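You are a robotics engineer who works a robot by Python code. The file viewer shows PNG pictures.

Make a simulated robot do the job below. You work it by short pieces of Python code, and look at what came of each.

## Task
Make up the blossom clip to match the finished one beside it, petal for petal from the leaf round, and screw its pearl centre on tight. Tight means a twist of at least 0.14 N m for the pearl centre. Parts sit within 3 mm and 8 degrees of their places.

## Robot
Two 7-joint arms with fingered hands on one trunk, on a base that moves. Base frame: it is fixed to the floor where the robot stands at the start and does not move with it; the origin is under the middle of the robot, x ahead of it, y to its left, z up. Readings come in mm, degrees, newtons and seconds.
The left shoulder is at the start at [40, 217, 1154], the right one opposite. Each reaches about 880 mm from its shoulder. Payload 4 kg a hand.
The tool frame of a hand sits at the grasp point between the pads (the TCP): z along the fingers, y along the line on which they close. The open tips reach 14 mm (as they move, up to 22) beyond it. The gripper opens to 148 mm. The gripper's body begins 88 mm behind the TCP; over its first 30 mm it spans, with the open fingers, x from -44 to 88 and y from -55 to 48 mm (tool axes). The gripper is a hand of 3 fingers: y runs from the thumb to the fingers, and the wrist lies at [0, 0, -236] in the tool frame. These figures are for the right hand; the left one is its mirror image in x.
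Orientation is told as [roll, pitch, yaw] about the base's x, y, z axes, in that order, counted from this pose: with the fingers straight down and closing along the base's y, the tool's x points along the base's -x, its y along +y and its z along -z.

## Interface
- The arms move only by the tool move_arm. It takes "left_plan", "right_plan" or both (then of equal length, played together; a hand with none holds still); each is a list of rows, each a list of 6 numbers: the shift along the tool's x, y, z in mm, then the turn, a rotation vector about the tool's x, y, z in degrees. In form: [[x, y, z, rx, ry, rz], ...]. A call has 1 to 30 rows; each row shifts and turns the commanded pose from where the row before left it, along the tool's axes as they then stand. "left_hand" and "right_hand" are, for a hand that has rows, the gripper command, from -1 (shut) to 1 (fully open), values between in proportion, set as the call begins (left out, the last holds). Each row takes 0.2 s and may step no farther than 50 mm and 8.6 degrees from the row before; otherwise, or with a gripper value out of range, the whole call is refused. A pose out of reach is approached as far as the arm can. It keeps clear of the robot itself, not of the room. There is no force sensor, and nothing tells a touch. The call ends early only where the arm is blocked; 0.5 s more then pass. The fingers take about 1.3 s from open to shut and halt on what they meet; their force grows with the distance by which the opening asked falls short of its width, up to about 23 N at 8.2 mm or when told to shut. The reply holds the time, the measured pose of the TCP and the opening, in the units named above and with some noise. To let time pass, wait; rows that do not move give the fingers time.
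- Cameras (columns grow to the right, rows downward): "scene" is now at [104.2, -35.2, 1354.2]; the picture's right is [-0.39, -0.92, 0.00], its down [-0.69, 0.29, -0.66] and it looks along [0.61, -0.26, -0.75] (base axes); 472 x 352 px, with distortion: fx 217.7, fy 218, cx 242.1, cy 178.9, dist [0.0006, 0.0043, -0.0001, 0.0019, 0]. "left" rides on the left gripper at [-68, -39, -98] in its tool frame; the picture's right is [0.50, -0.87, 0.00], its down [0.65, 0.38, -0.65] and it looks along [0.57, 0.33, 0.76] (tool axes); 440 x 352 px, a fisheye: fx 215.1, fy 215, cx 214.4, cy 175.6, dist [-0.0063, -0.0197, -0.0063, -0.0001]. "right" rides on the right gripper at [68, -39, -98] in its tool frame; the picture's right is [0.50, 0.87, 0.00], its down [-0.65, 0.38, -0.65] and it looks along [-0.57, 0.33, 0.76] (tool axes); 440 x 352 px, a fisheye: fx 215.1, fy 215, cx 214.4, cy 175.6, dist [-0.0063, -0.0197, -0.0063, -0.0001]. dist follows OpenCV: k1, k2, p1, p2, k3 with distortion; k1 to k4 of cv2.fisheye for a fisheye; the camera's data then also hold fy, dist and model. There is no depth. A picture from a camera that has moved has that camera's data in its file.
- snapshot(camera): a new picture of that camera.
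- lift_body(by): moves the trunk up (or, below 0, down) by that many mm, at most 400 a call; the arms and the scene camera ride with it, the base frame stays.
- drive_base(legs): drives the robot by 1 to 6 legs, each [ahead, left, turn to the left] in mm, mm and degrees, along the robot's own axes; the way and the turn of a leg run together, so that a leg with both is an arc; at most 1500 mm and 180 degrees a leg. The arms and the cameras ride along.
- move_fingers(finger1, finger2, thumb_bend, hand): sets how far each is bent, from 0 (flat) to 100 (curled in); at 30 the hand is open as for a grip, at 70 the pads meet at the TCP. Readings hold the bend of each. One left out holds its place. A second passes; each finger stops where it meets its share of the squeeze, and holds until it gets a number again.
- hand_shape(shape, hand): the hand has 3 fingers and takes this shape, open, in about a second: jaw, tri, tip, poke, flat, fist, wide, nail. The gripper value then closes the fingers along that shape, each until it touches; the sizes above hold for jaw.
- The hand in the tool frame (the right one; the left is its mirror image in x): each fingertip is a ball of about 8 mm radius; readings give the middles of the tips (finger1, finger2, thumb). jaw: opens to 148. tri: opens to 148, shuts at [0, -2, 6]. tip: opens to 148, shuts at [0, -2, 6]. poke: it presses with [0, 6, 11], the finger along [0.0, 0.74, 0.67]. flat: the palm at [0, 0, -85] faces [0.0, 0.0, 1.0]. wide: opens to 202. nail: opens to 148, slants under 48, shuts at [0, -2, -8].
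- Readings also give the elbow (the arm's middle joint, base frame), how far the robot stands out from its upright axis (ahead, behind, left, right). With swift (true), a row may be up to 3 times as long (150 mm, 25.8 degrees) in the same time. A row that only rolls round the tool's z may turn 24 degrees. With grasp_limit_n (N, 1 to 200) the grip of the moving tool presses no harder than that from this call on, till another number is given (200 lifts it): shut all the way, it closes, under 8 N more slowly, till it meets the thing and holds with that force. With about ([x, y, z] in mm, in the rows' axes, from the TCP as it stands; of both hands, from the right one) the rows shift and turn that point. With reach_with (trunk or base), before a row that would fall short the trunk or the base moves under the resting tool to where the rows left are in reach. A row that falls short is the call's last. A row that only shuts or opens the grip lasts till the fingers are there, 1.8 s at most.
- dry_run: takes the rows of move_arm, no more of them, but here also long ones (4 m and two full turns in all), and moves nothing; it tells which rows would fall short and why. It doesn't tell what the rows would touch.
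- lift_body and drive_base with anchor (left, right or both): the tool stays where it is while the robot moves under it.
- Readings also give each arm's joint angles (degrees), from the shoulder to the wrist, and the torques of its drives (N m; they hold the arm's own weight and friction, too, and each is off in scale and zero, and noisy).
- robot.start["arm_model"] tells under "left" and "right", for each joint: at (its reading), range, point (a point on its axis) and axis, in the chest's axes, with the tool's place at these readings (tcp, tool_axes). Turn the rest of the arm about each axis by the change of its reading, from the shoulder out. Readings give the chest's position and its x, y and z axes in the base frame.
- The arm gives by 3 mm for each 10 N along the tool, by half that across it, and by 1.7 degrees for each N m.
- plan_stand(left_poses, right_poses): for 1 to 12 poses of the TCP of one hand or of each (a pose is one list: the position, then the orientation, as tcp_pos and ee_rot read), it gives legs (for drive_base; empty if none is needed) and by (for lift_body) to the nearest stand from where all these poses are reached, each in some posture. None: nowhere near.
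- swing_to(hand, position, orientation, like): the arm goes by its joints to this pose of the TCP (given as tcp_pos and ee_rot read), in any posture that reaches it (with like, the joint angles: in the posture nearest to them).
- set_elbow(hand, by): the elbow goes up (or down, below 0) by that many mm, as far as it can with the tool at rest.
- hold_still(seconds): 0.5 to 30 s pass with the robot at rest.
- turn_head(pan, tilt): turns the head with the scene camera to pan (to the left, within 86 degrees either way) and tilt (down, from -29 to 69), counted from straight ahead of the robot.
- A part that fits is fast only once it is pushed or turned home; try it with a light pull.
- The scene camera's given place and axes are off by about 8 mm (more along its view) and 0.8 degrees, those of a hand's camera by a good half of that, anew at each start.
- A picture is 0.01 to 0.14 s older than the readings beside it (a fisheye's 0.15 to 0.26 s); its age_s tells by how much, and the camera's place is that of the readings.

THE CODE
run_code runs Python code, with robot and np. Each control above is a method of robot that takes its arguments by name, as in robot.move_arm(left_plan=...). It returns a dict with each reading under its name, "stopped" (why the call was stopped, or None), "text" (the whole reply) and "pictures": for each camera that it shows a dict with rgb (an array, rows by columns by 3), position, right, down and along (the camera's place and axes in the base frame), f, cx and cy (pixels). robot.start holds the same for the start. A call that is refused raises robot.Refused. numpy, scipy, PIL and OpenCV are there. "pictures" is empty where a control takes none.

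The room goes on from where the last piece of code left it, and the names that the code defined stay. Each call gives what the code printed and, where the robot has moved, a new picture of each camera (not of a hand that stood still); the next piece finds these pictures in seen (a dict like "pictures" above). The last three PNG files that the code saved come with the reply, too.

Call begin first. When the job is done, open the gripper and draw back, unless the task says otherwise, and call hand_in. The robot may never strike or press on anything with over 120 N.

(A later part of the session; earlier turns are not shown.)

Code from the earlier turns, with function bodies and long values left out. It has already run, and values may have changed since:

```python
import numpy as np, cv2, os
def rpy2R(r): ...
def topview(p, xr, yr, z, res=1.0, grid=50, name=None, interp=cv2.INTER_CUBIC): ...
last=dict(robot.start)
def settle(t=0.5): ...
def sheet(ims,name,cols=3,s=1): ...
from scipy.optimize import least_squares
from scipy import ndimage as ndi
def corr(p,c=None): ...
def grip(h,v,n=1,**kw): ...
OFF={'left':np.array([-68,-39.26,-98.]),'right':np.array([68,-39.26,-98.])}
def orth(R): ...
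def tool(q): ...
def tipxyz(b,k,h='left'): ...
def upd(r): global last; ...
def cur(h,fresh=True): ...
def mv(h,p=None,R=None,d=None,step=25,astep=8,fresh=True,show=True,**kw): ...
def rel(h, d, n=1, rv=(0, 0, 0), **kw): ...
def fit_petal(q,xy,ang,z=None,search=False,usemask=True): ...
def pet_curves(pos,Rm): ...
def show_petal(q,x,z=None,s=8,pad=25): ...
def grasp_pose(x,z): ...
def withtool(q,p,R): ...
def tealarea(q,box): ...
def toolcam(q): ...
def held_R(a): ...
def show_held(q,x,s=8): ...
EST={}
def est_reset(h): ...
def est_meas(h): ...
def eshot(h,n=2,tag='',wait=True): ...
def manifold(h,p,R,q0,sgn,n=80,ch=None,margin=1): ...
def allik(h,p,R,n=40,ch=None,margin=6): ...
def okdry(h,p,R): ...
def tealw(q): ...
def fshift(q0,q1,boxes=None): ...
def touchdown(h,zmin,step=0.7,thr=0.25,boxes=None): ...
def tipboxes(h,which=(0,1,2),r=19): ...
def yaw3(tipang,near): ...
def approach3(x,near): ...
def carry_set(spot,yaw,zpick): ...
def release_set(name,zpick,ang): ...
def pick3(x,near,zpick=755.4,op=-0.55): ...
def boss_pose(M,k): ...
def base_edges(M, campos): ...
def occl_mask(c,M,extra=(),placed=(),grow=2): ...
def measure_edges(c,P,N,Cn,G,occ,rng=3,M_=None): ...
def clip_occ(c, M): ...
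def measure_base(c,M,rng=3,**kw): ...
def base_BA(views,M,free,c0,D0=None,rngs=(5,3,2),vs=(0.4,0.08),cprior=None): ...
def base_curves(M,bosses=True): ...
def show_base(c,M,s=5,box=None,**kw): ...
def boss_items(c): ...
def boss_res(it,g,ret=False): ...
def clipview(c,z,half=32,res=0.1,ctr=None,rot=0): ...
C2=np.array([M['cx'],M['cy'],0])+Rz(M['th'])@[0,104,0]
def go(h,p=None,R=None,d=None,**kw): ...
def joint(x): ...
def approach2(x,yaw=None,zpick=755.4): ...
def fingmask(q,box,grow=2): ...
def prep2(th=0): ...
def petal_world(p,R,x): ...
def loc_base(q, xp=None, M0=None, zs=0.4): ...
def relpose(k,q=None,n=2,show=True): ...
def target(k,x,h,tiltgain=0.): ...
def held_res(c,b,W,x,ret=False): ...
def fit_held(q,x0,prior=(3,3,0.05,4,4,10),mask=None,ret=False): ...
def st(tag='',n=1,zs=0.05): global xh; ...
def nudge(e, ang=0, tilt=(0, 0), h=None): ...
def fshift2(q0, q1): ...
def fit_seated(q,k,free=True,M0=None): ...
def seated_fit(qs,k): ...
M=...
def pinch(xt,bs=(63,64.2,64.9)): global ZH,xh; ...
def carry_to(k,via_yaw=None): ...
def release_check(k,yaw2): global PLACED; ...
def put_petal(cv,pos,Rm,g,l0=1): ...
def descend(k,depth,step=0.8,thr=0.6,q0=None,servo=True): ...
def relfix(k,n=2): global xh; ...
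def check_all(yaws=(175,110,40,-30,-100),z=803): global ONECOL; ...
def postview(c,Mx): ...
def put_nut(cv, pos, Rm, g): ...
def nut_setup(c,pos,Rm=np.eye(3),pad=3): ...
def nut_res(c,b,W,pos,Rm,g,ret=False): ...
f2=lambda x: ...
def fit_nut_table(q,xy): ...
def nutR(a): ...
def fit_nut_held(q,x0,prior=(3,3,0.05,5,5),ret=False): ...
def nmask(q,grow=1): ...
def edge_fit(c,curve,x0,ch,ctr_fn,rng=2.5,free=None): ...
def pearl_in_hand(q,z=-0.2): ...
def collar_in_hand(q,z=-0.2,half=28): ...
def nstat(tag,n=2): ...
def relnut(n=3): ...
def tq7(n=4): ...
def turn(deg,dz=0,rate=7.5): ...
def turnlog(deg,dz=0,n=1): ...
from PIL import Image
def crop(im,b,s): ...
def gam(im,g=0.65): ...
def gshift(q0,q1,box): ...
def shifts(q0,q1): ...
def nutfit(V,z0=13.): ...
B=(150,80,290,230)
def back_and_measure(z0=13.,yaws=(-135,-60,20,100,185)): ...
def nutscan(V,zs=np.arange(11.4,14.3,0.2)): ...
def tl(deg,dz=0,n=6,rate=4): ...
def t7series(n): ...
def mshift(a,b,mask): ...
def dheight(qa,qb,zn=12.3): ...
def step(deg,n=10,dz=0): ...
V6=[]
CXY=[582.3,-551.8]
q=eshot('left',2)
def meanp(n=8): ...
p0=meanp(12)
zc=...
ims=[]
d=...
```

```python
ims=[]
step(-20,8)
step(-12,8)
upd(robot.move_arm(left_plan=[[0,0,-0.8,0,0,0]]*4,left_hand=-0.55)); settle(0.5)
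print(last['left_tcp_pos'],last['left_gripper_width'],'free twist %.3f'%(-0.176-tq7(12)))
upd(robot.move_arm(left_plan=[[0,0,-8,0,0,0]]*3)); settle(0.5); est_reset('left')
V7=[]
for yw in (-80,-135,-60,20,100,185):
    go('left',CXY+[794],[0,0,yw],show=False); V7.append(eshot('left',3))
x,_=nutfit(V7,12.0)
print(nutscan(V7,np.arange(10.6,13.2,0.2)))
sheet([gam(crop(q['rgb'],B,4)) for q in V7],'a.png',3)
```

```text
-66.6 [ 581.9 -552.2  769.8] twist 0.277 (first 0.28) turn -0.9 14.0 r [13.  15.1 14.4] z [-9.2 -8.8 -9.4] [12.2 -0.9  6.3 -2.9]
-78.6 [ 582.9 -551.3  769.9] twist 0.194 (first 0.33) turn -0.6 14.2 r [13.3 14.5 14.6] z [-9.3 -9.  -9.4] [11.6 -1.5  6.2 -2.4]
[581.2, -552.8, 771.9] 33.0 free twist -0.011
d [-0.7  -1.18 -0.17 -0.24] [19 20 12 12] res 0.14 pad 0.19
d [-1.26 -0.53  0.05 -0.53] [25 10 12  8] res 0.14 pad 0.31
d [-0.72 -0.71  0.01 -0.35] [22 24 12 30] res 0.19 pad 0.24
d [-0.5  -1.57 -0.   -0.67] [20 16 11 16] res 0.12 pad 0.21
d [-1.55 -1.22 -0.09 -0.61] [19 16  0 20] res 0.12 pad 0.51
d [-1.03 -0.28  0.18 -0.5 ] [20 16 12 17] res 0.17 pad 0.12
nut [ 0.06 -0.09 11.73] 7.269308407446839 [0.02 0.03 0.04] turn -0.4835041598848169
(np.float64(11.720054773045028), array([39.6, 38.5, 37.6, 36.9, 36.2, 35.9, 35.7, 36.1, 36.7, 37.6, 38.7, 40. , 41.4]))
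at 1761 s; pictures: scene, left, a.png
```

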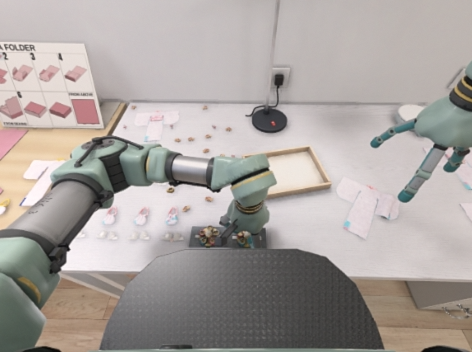

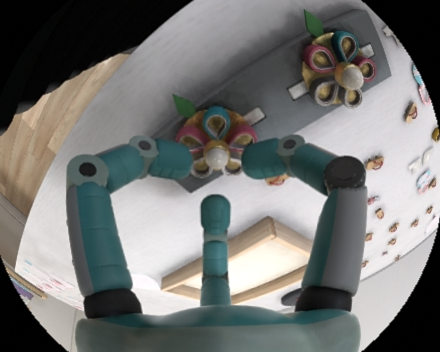

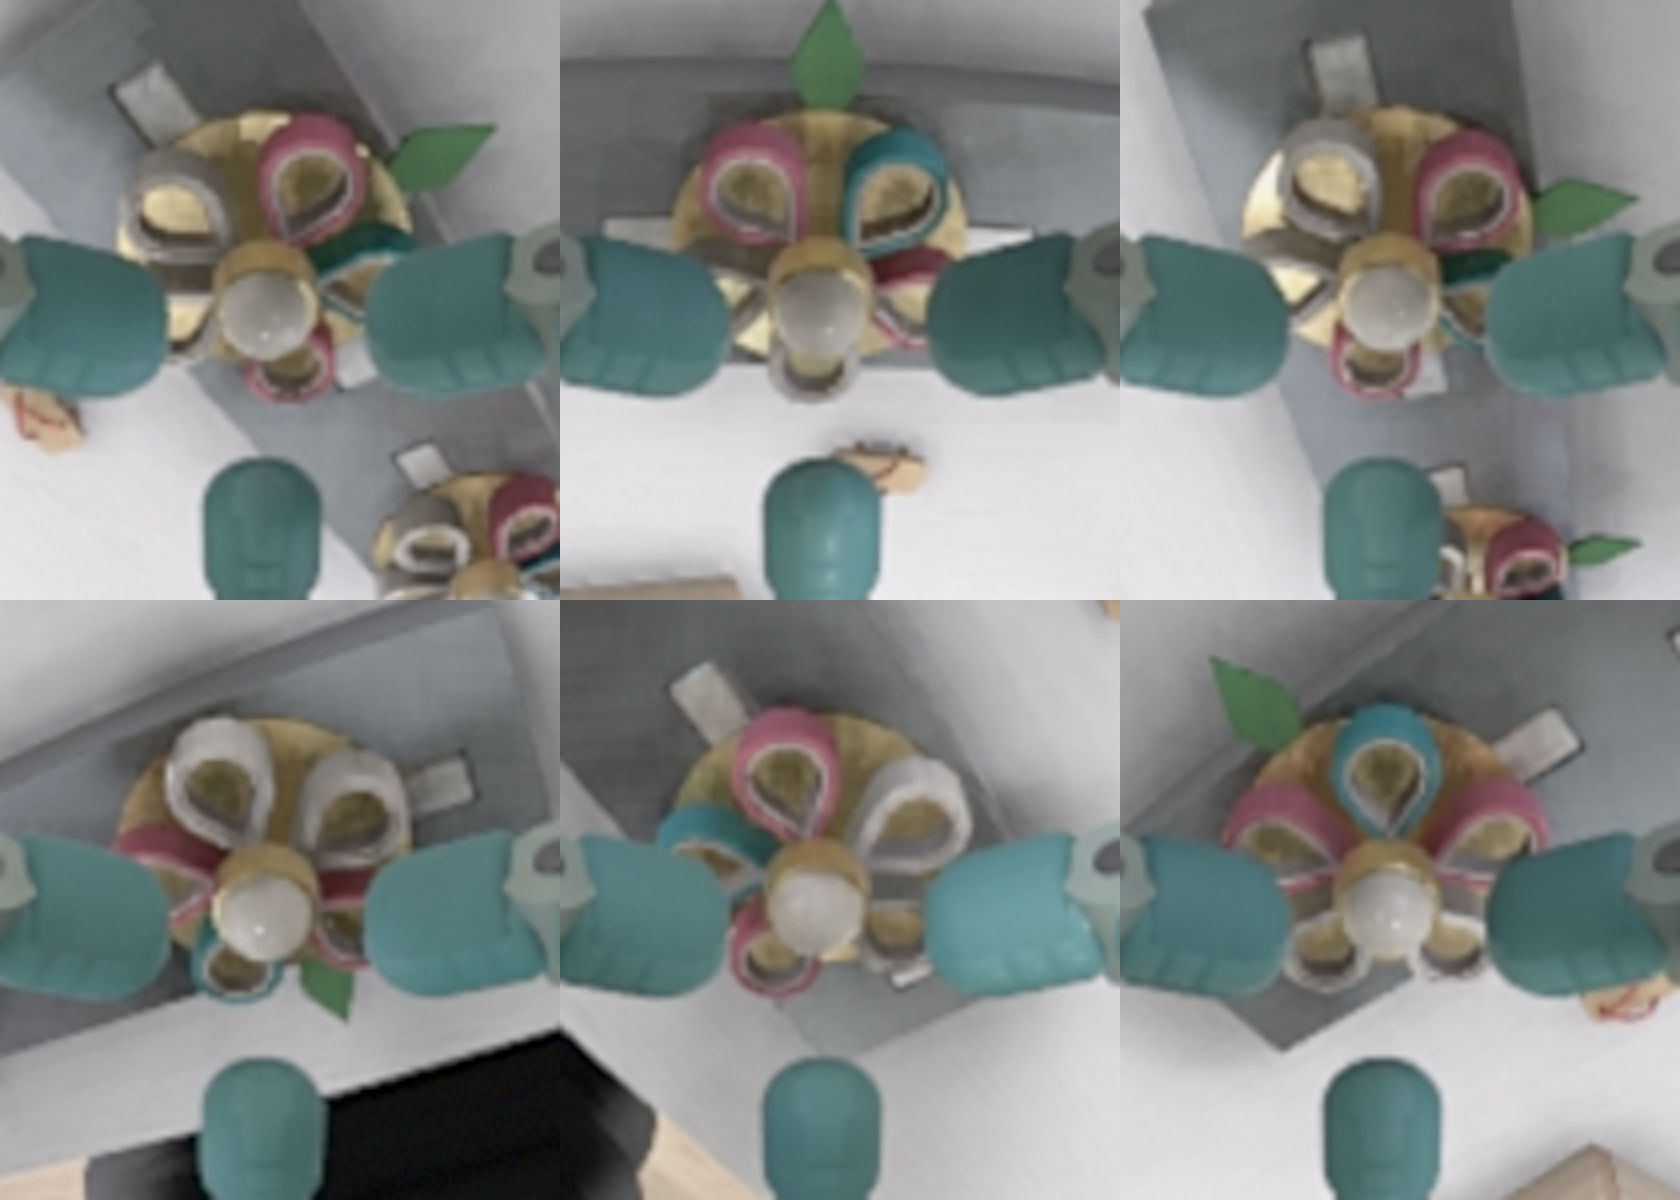

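```python
M_old=dict(M); M['cx']+=0.96; M['cy']+=0.9; M['th']-=0.5
go('left',CXY+[840],[0,0,175],show=False)
upd(robot.hand_shape(shape='tri',hand='left')); grip('left',0.35); settle(0.5)
qs,res=check_all(z=812)
print(res)
```

```text
  d [-0.28  0.21  0.16 -0.24]
  d [ 0.02  1.03  0.36 -0.18]
  d [-0.34  0.32  0.02 -0.13]
petal 2 offset/top height [ 0.13  0.13 10.52] tilt,turn [0.91 3.94 1.09] res 6.2 [0.03 0.03 0.05]
  d [-0.34  0.32  0.02 -0.13]
  d [-0.28  0.21  0.16 -0.24]
  d [-0.25  0.01  0.44 -0.12]
petal 1 offset/top height [ 0.25 -0.28 10.5 ] tilt,turn [2.46 1.81 2.61] res 5.3 [0.02 0.03 0.04]
  d [-0.25  0.01  0.44 -0.12]
  d [-0.34  0.32  0.02 -0.13]
  d [ 0.17  0.51 -0.06 -0.14]
petal 0 offset/top height [ 0.15 -0.36 10.55] tilt,turn [-1.14 -1.06  0.62] res 6.6 [0.02 0.02 0.04]
  d [ 0.17  0.51 -0.06 -0.14]
  d [-0.25  0.01  0.44 -0.12]
  d [ 0.02  1.03  0.36 -0.18]
petal 4 offset/top height [-0.11  0.11 10.76] tilt,turn [-1.16  0.12  4.54] res 5.8 [0.02 0.02 0.04]
  d [ 0.02  1.03  0.36 -0.18]
  d [ 0.17  0.51 -0.06 -0.14]
  d [-0.28  0.21  0.16 -0.24]
petal 3 offset/top height [-0.02  0.11 10.72] tilt,turn [-2.6   0.07  2.18] res 4.9 [0.03 0.03 0.05]
{2: array([ 0.13,  0.13, 10.52,  0.91,  3.94,  1.09]), 1: array([ 0.25, -0.28, 10.5 ,  2.46,  1.81,  2.61]), 0: array([ 0.15, -0.36, 10.55, -1.14, -1.06,  0.62]), 4: array([-0.11,  0.11, 10.76, -1.16,  0.12,  4.54]), 3: array([-0.02,  0.11, 10.72, -2.6 ,  0.07,  2.18])}
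at 1777 s; pictures: scene, left, b.png
```

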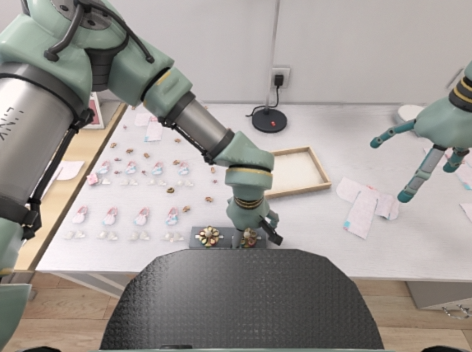

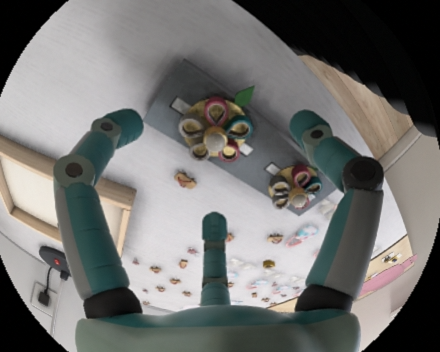

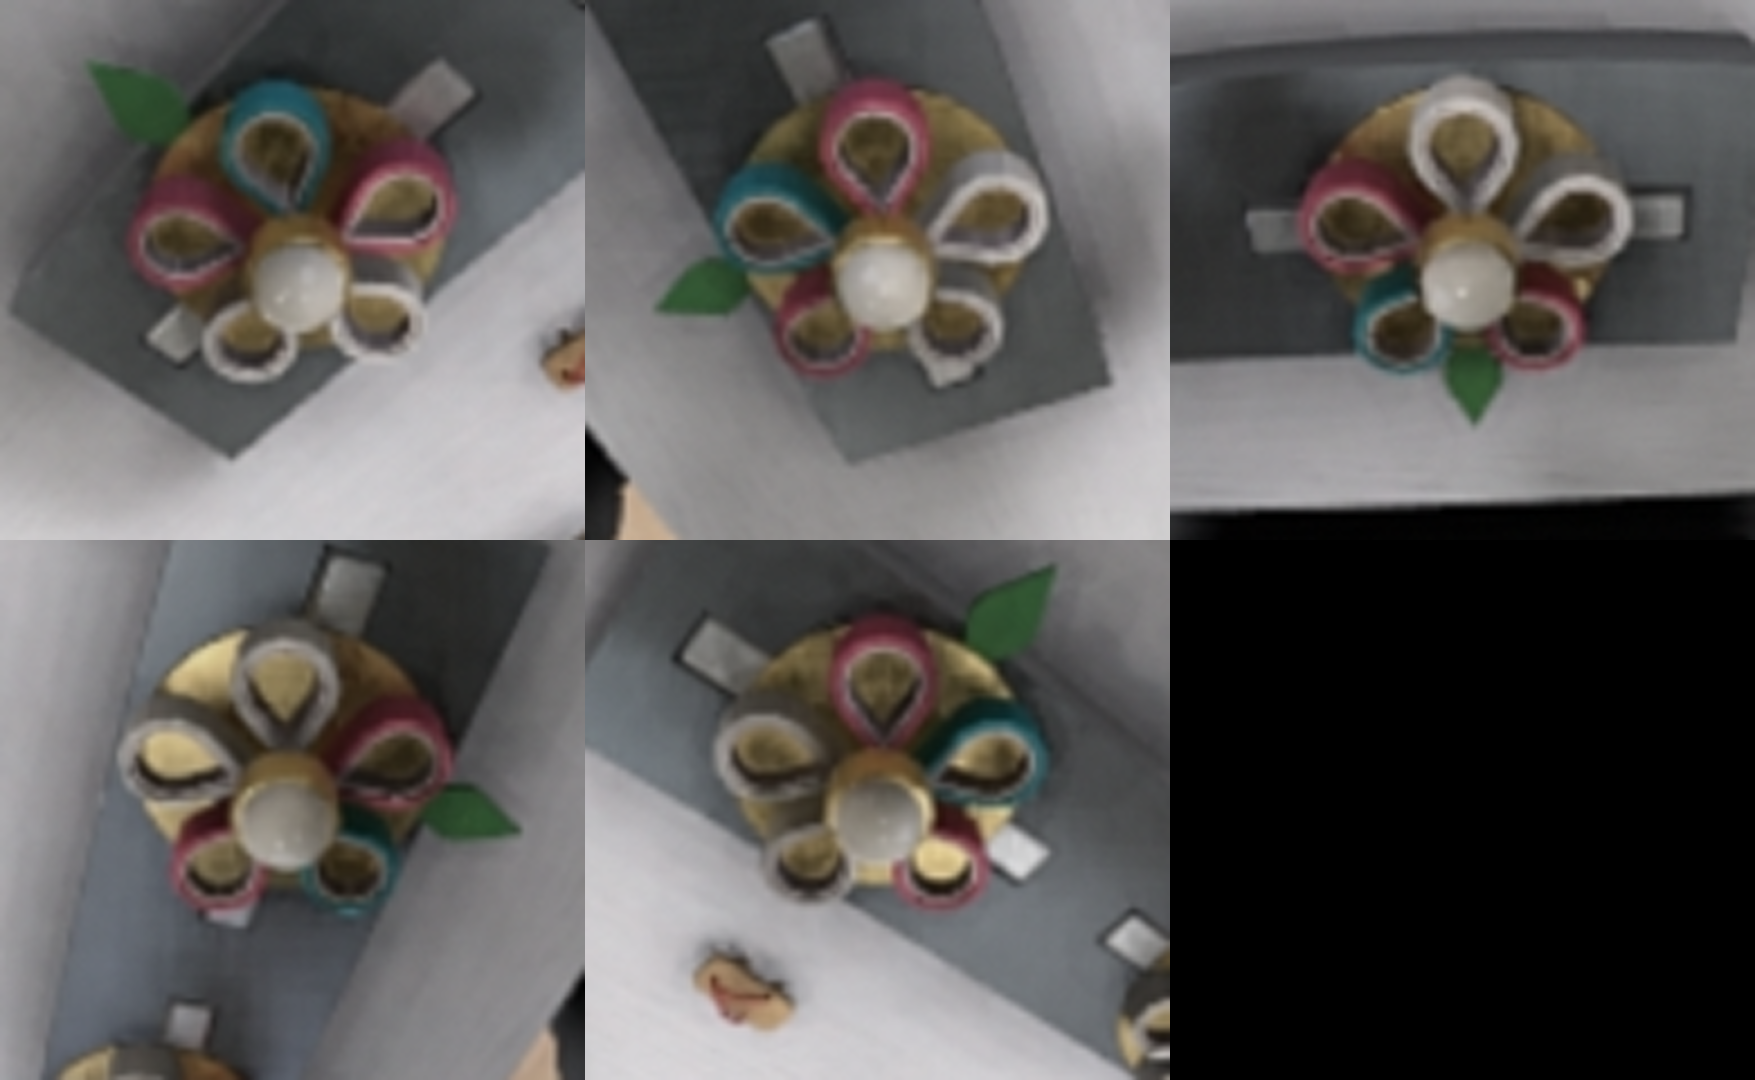

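```python
go('left',[581.5,-552,850],[0,0,-100],show=False)
go('left',[581.5,-552,850],[0,0,43],show=False)
grip('left',1.0); settle(0.5)
pics={}
for name,cxy in (('own',[M['cx'],M['cy']]),('sample',list(C2[:2]))):
    R=rpy2R([0,0,43]); 
    # place the camera 20 mm short of straight above the clip
    cam=np.array([cxy[0]+28*np.cos(np.radians(13)),cxy[1]+28*np.sin(np.radians(13)),915.])
    p=cam-R@OFF['left']; print(name,p)
    go('left',p,R,show=False); pics[name]=eshot('left',4)
sheet([pics[k]['rgb'] for k in pics],'a.png',2,2)
```

```text
own [ 532.32 -563.18  817.  ]
sample [ 508.71 -462.3   817.  ]
at 1788 s; pictures: scene, left, a.png
```

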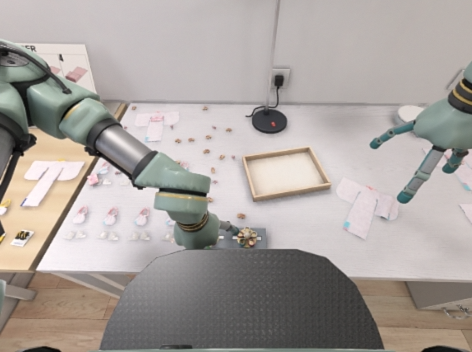

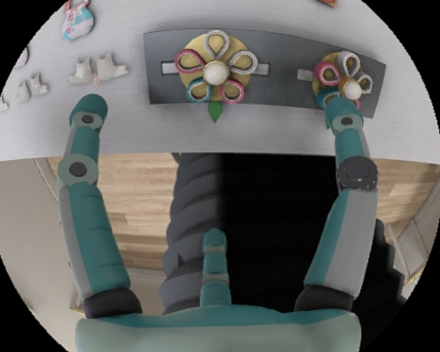

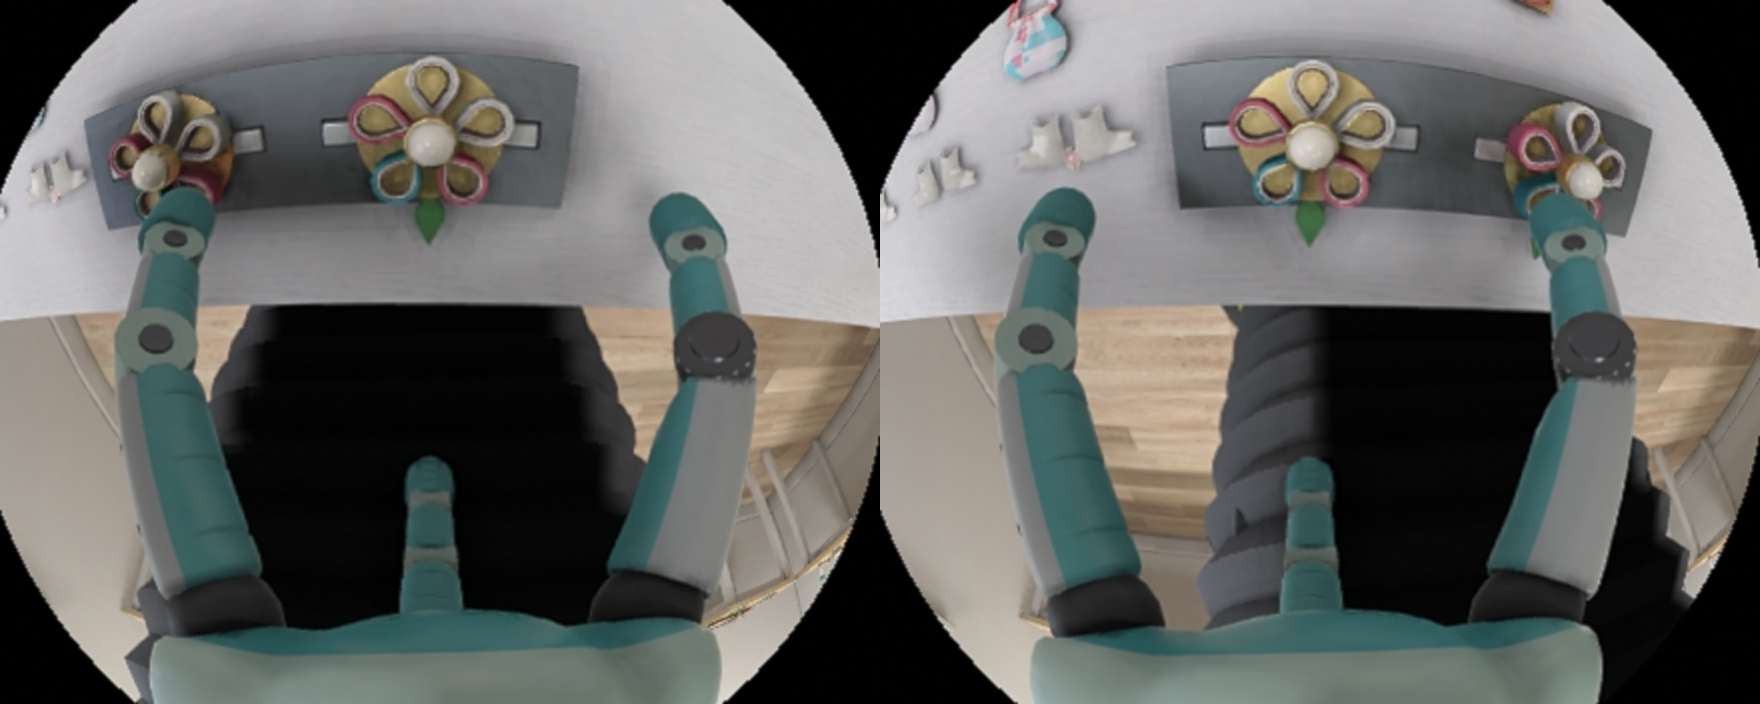

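```python
go('left',d=[0,0,60],show=False)
go('left',[600,-400,960],[0,0,20],show=False)
T={}
for k,c in (('own',[M['cx'],M['cy']]),('sample',C2[:2])):
    T[k]=topview(corr(pics[k]),(c[0]-48,c[0]+48),(c[1]-48,c[1]+48),M['zd']+10.6,res=0.12,grid=0)
a,b=[cv2.GaussianBlur(T[k].astype(np.float32),(0,0),2) for k in ('own','sample')]
yy,xx=np.mgrid[:a.shape[0],:a.shape[1]].astype(np.float32)
def reg(cx,cy,r,x0):
    m=np.hypot(xx-cx,yy-cy)<r; m&=(xx%3==0)&(yy%3==0); X=xx[m]-cx; Y=yy[m]-cy
    def f(x):
        t=np.radians(x[2]); u=cx+x[0]+np.cos(t)*X-np.sin(t)*Y; v=cy+x[1]+np.sin(t)*X+np.cos(t)*Y
        A=np.stack([ndi.map_coordinates(a[...,i],[v,u],order=1) for i in range(3)],1); Bv=b[m]
        return (A*Bv.mean()/A.mean()-Bv).ravel()
    return least_squares(f,x0,loss='soft_l1',f_scale=8,diff_step=None,x_scale=[2,2,1]).x
g=reg(400,400,240,[0,0,0.]); print('whole',g)
for k in range(5):
    az=np.radians(M['th']+72*k); cx=400-np.sin(az)*18.5/0.12; cy=400-np.cos(az)*18.5/0.12
    x=reg(cx,cy,88,[g[0],g[1],g[2]]); print(k,'shift mm',np.round((x[:2]-g[:2])*0.12,2),'turn vs sample %.1f'%(x[2]-g[2]))
Image.fromarray(np.hstack([T['own'],T['sample']])).save('a.png')
print(last['left_tcp_pos'],last['left_gripper_width'],last['right_tcp_pos'],last['right_gripper_width'])
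```

```text
whole [1.16 5.16 0.63]
0 shift mm [0.27 0.21] turn vs sample -1.1
1 shift mm [ 0.22 -0.16] turn vs sample -2.6
2 shift mm [-0.13 -0.27] turn vs sample 0.7
3 shift mm [-0.19  0.05] turn vs sample 1.6
4 shift mm [-0.18  0.3 ] turn vs sample -1.7
[601.7, -399.8, 960.8] 147.7 [718.2, -860.2, 990.0] 147.9
at 1791 s; pictures: scene, left, a.png
```

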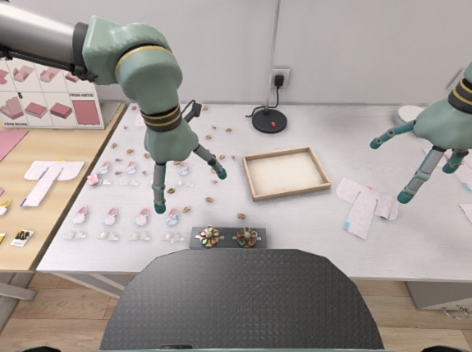

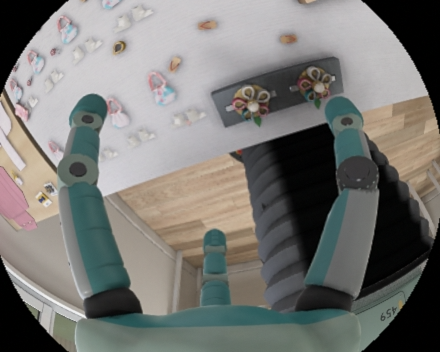

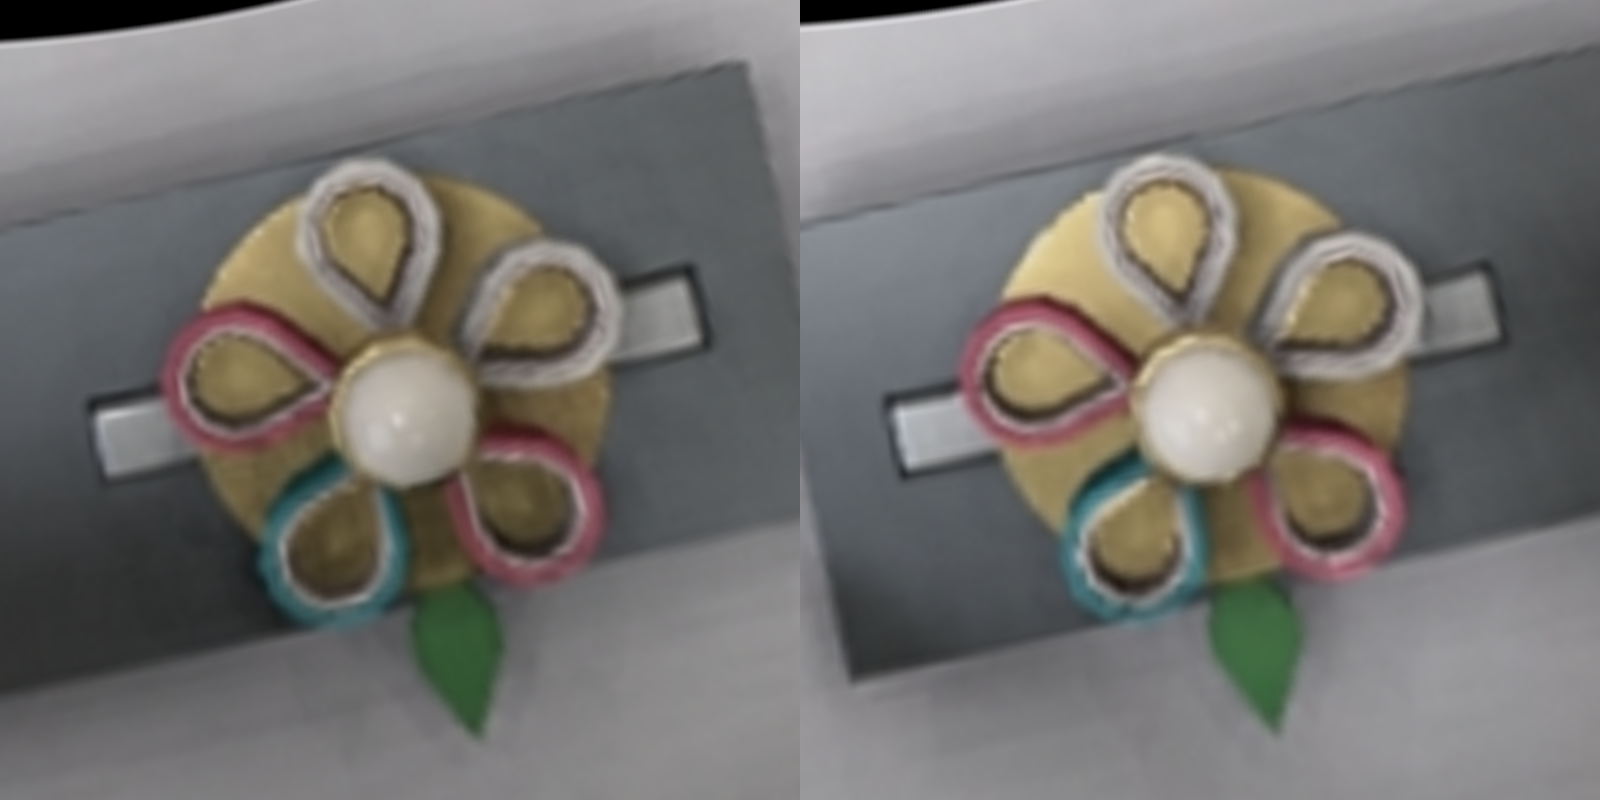

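Request:
hand_in()

```text
Handed in.
```

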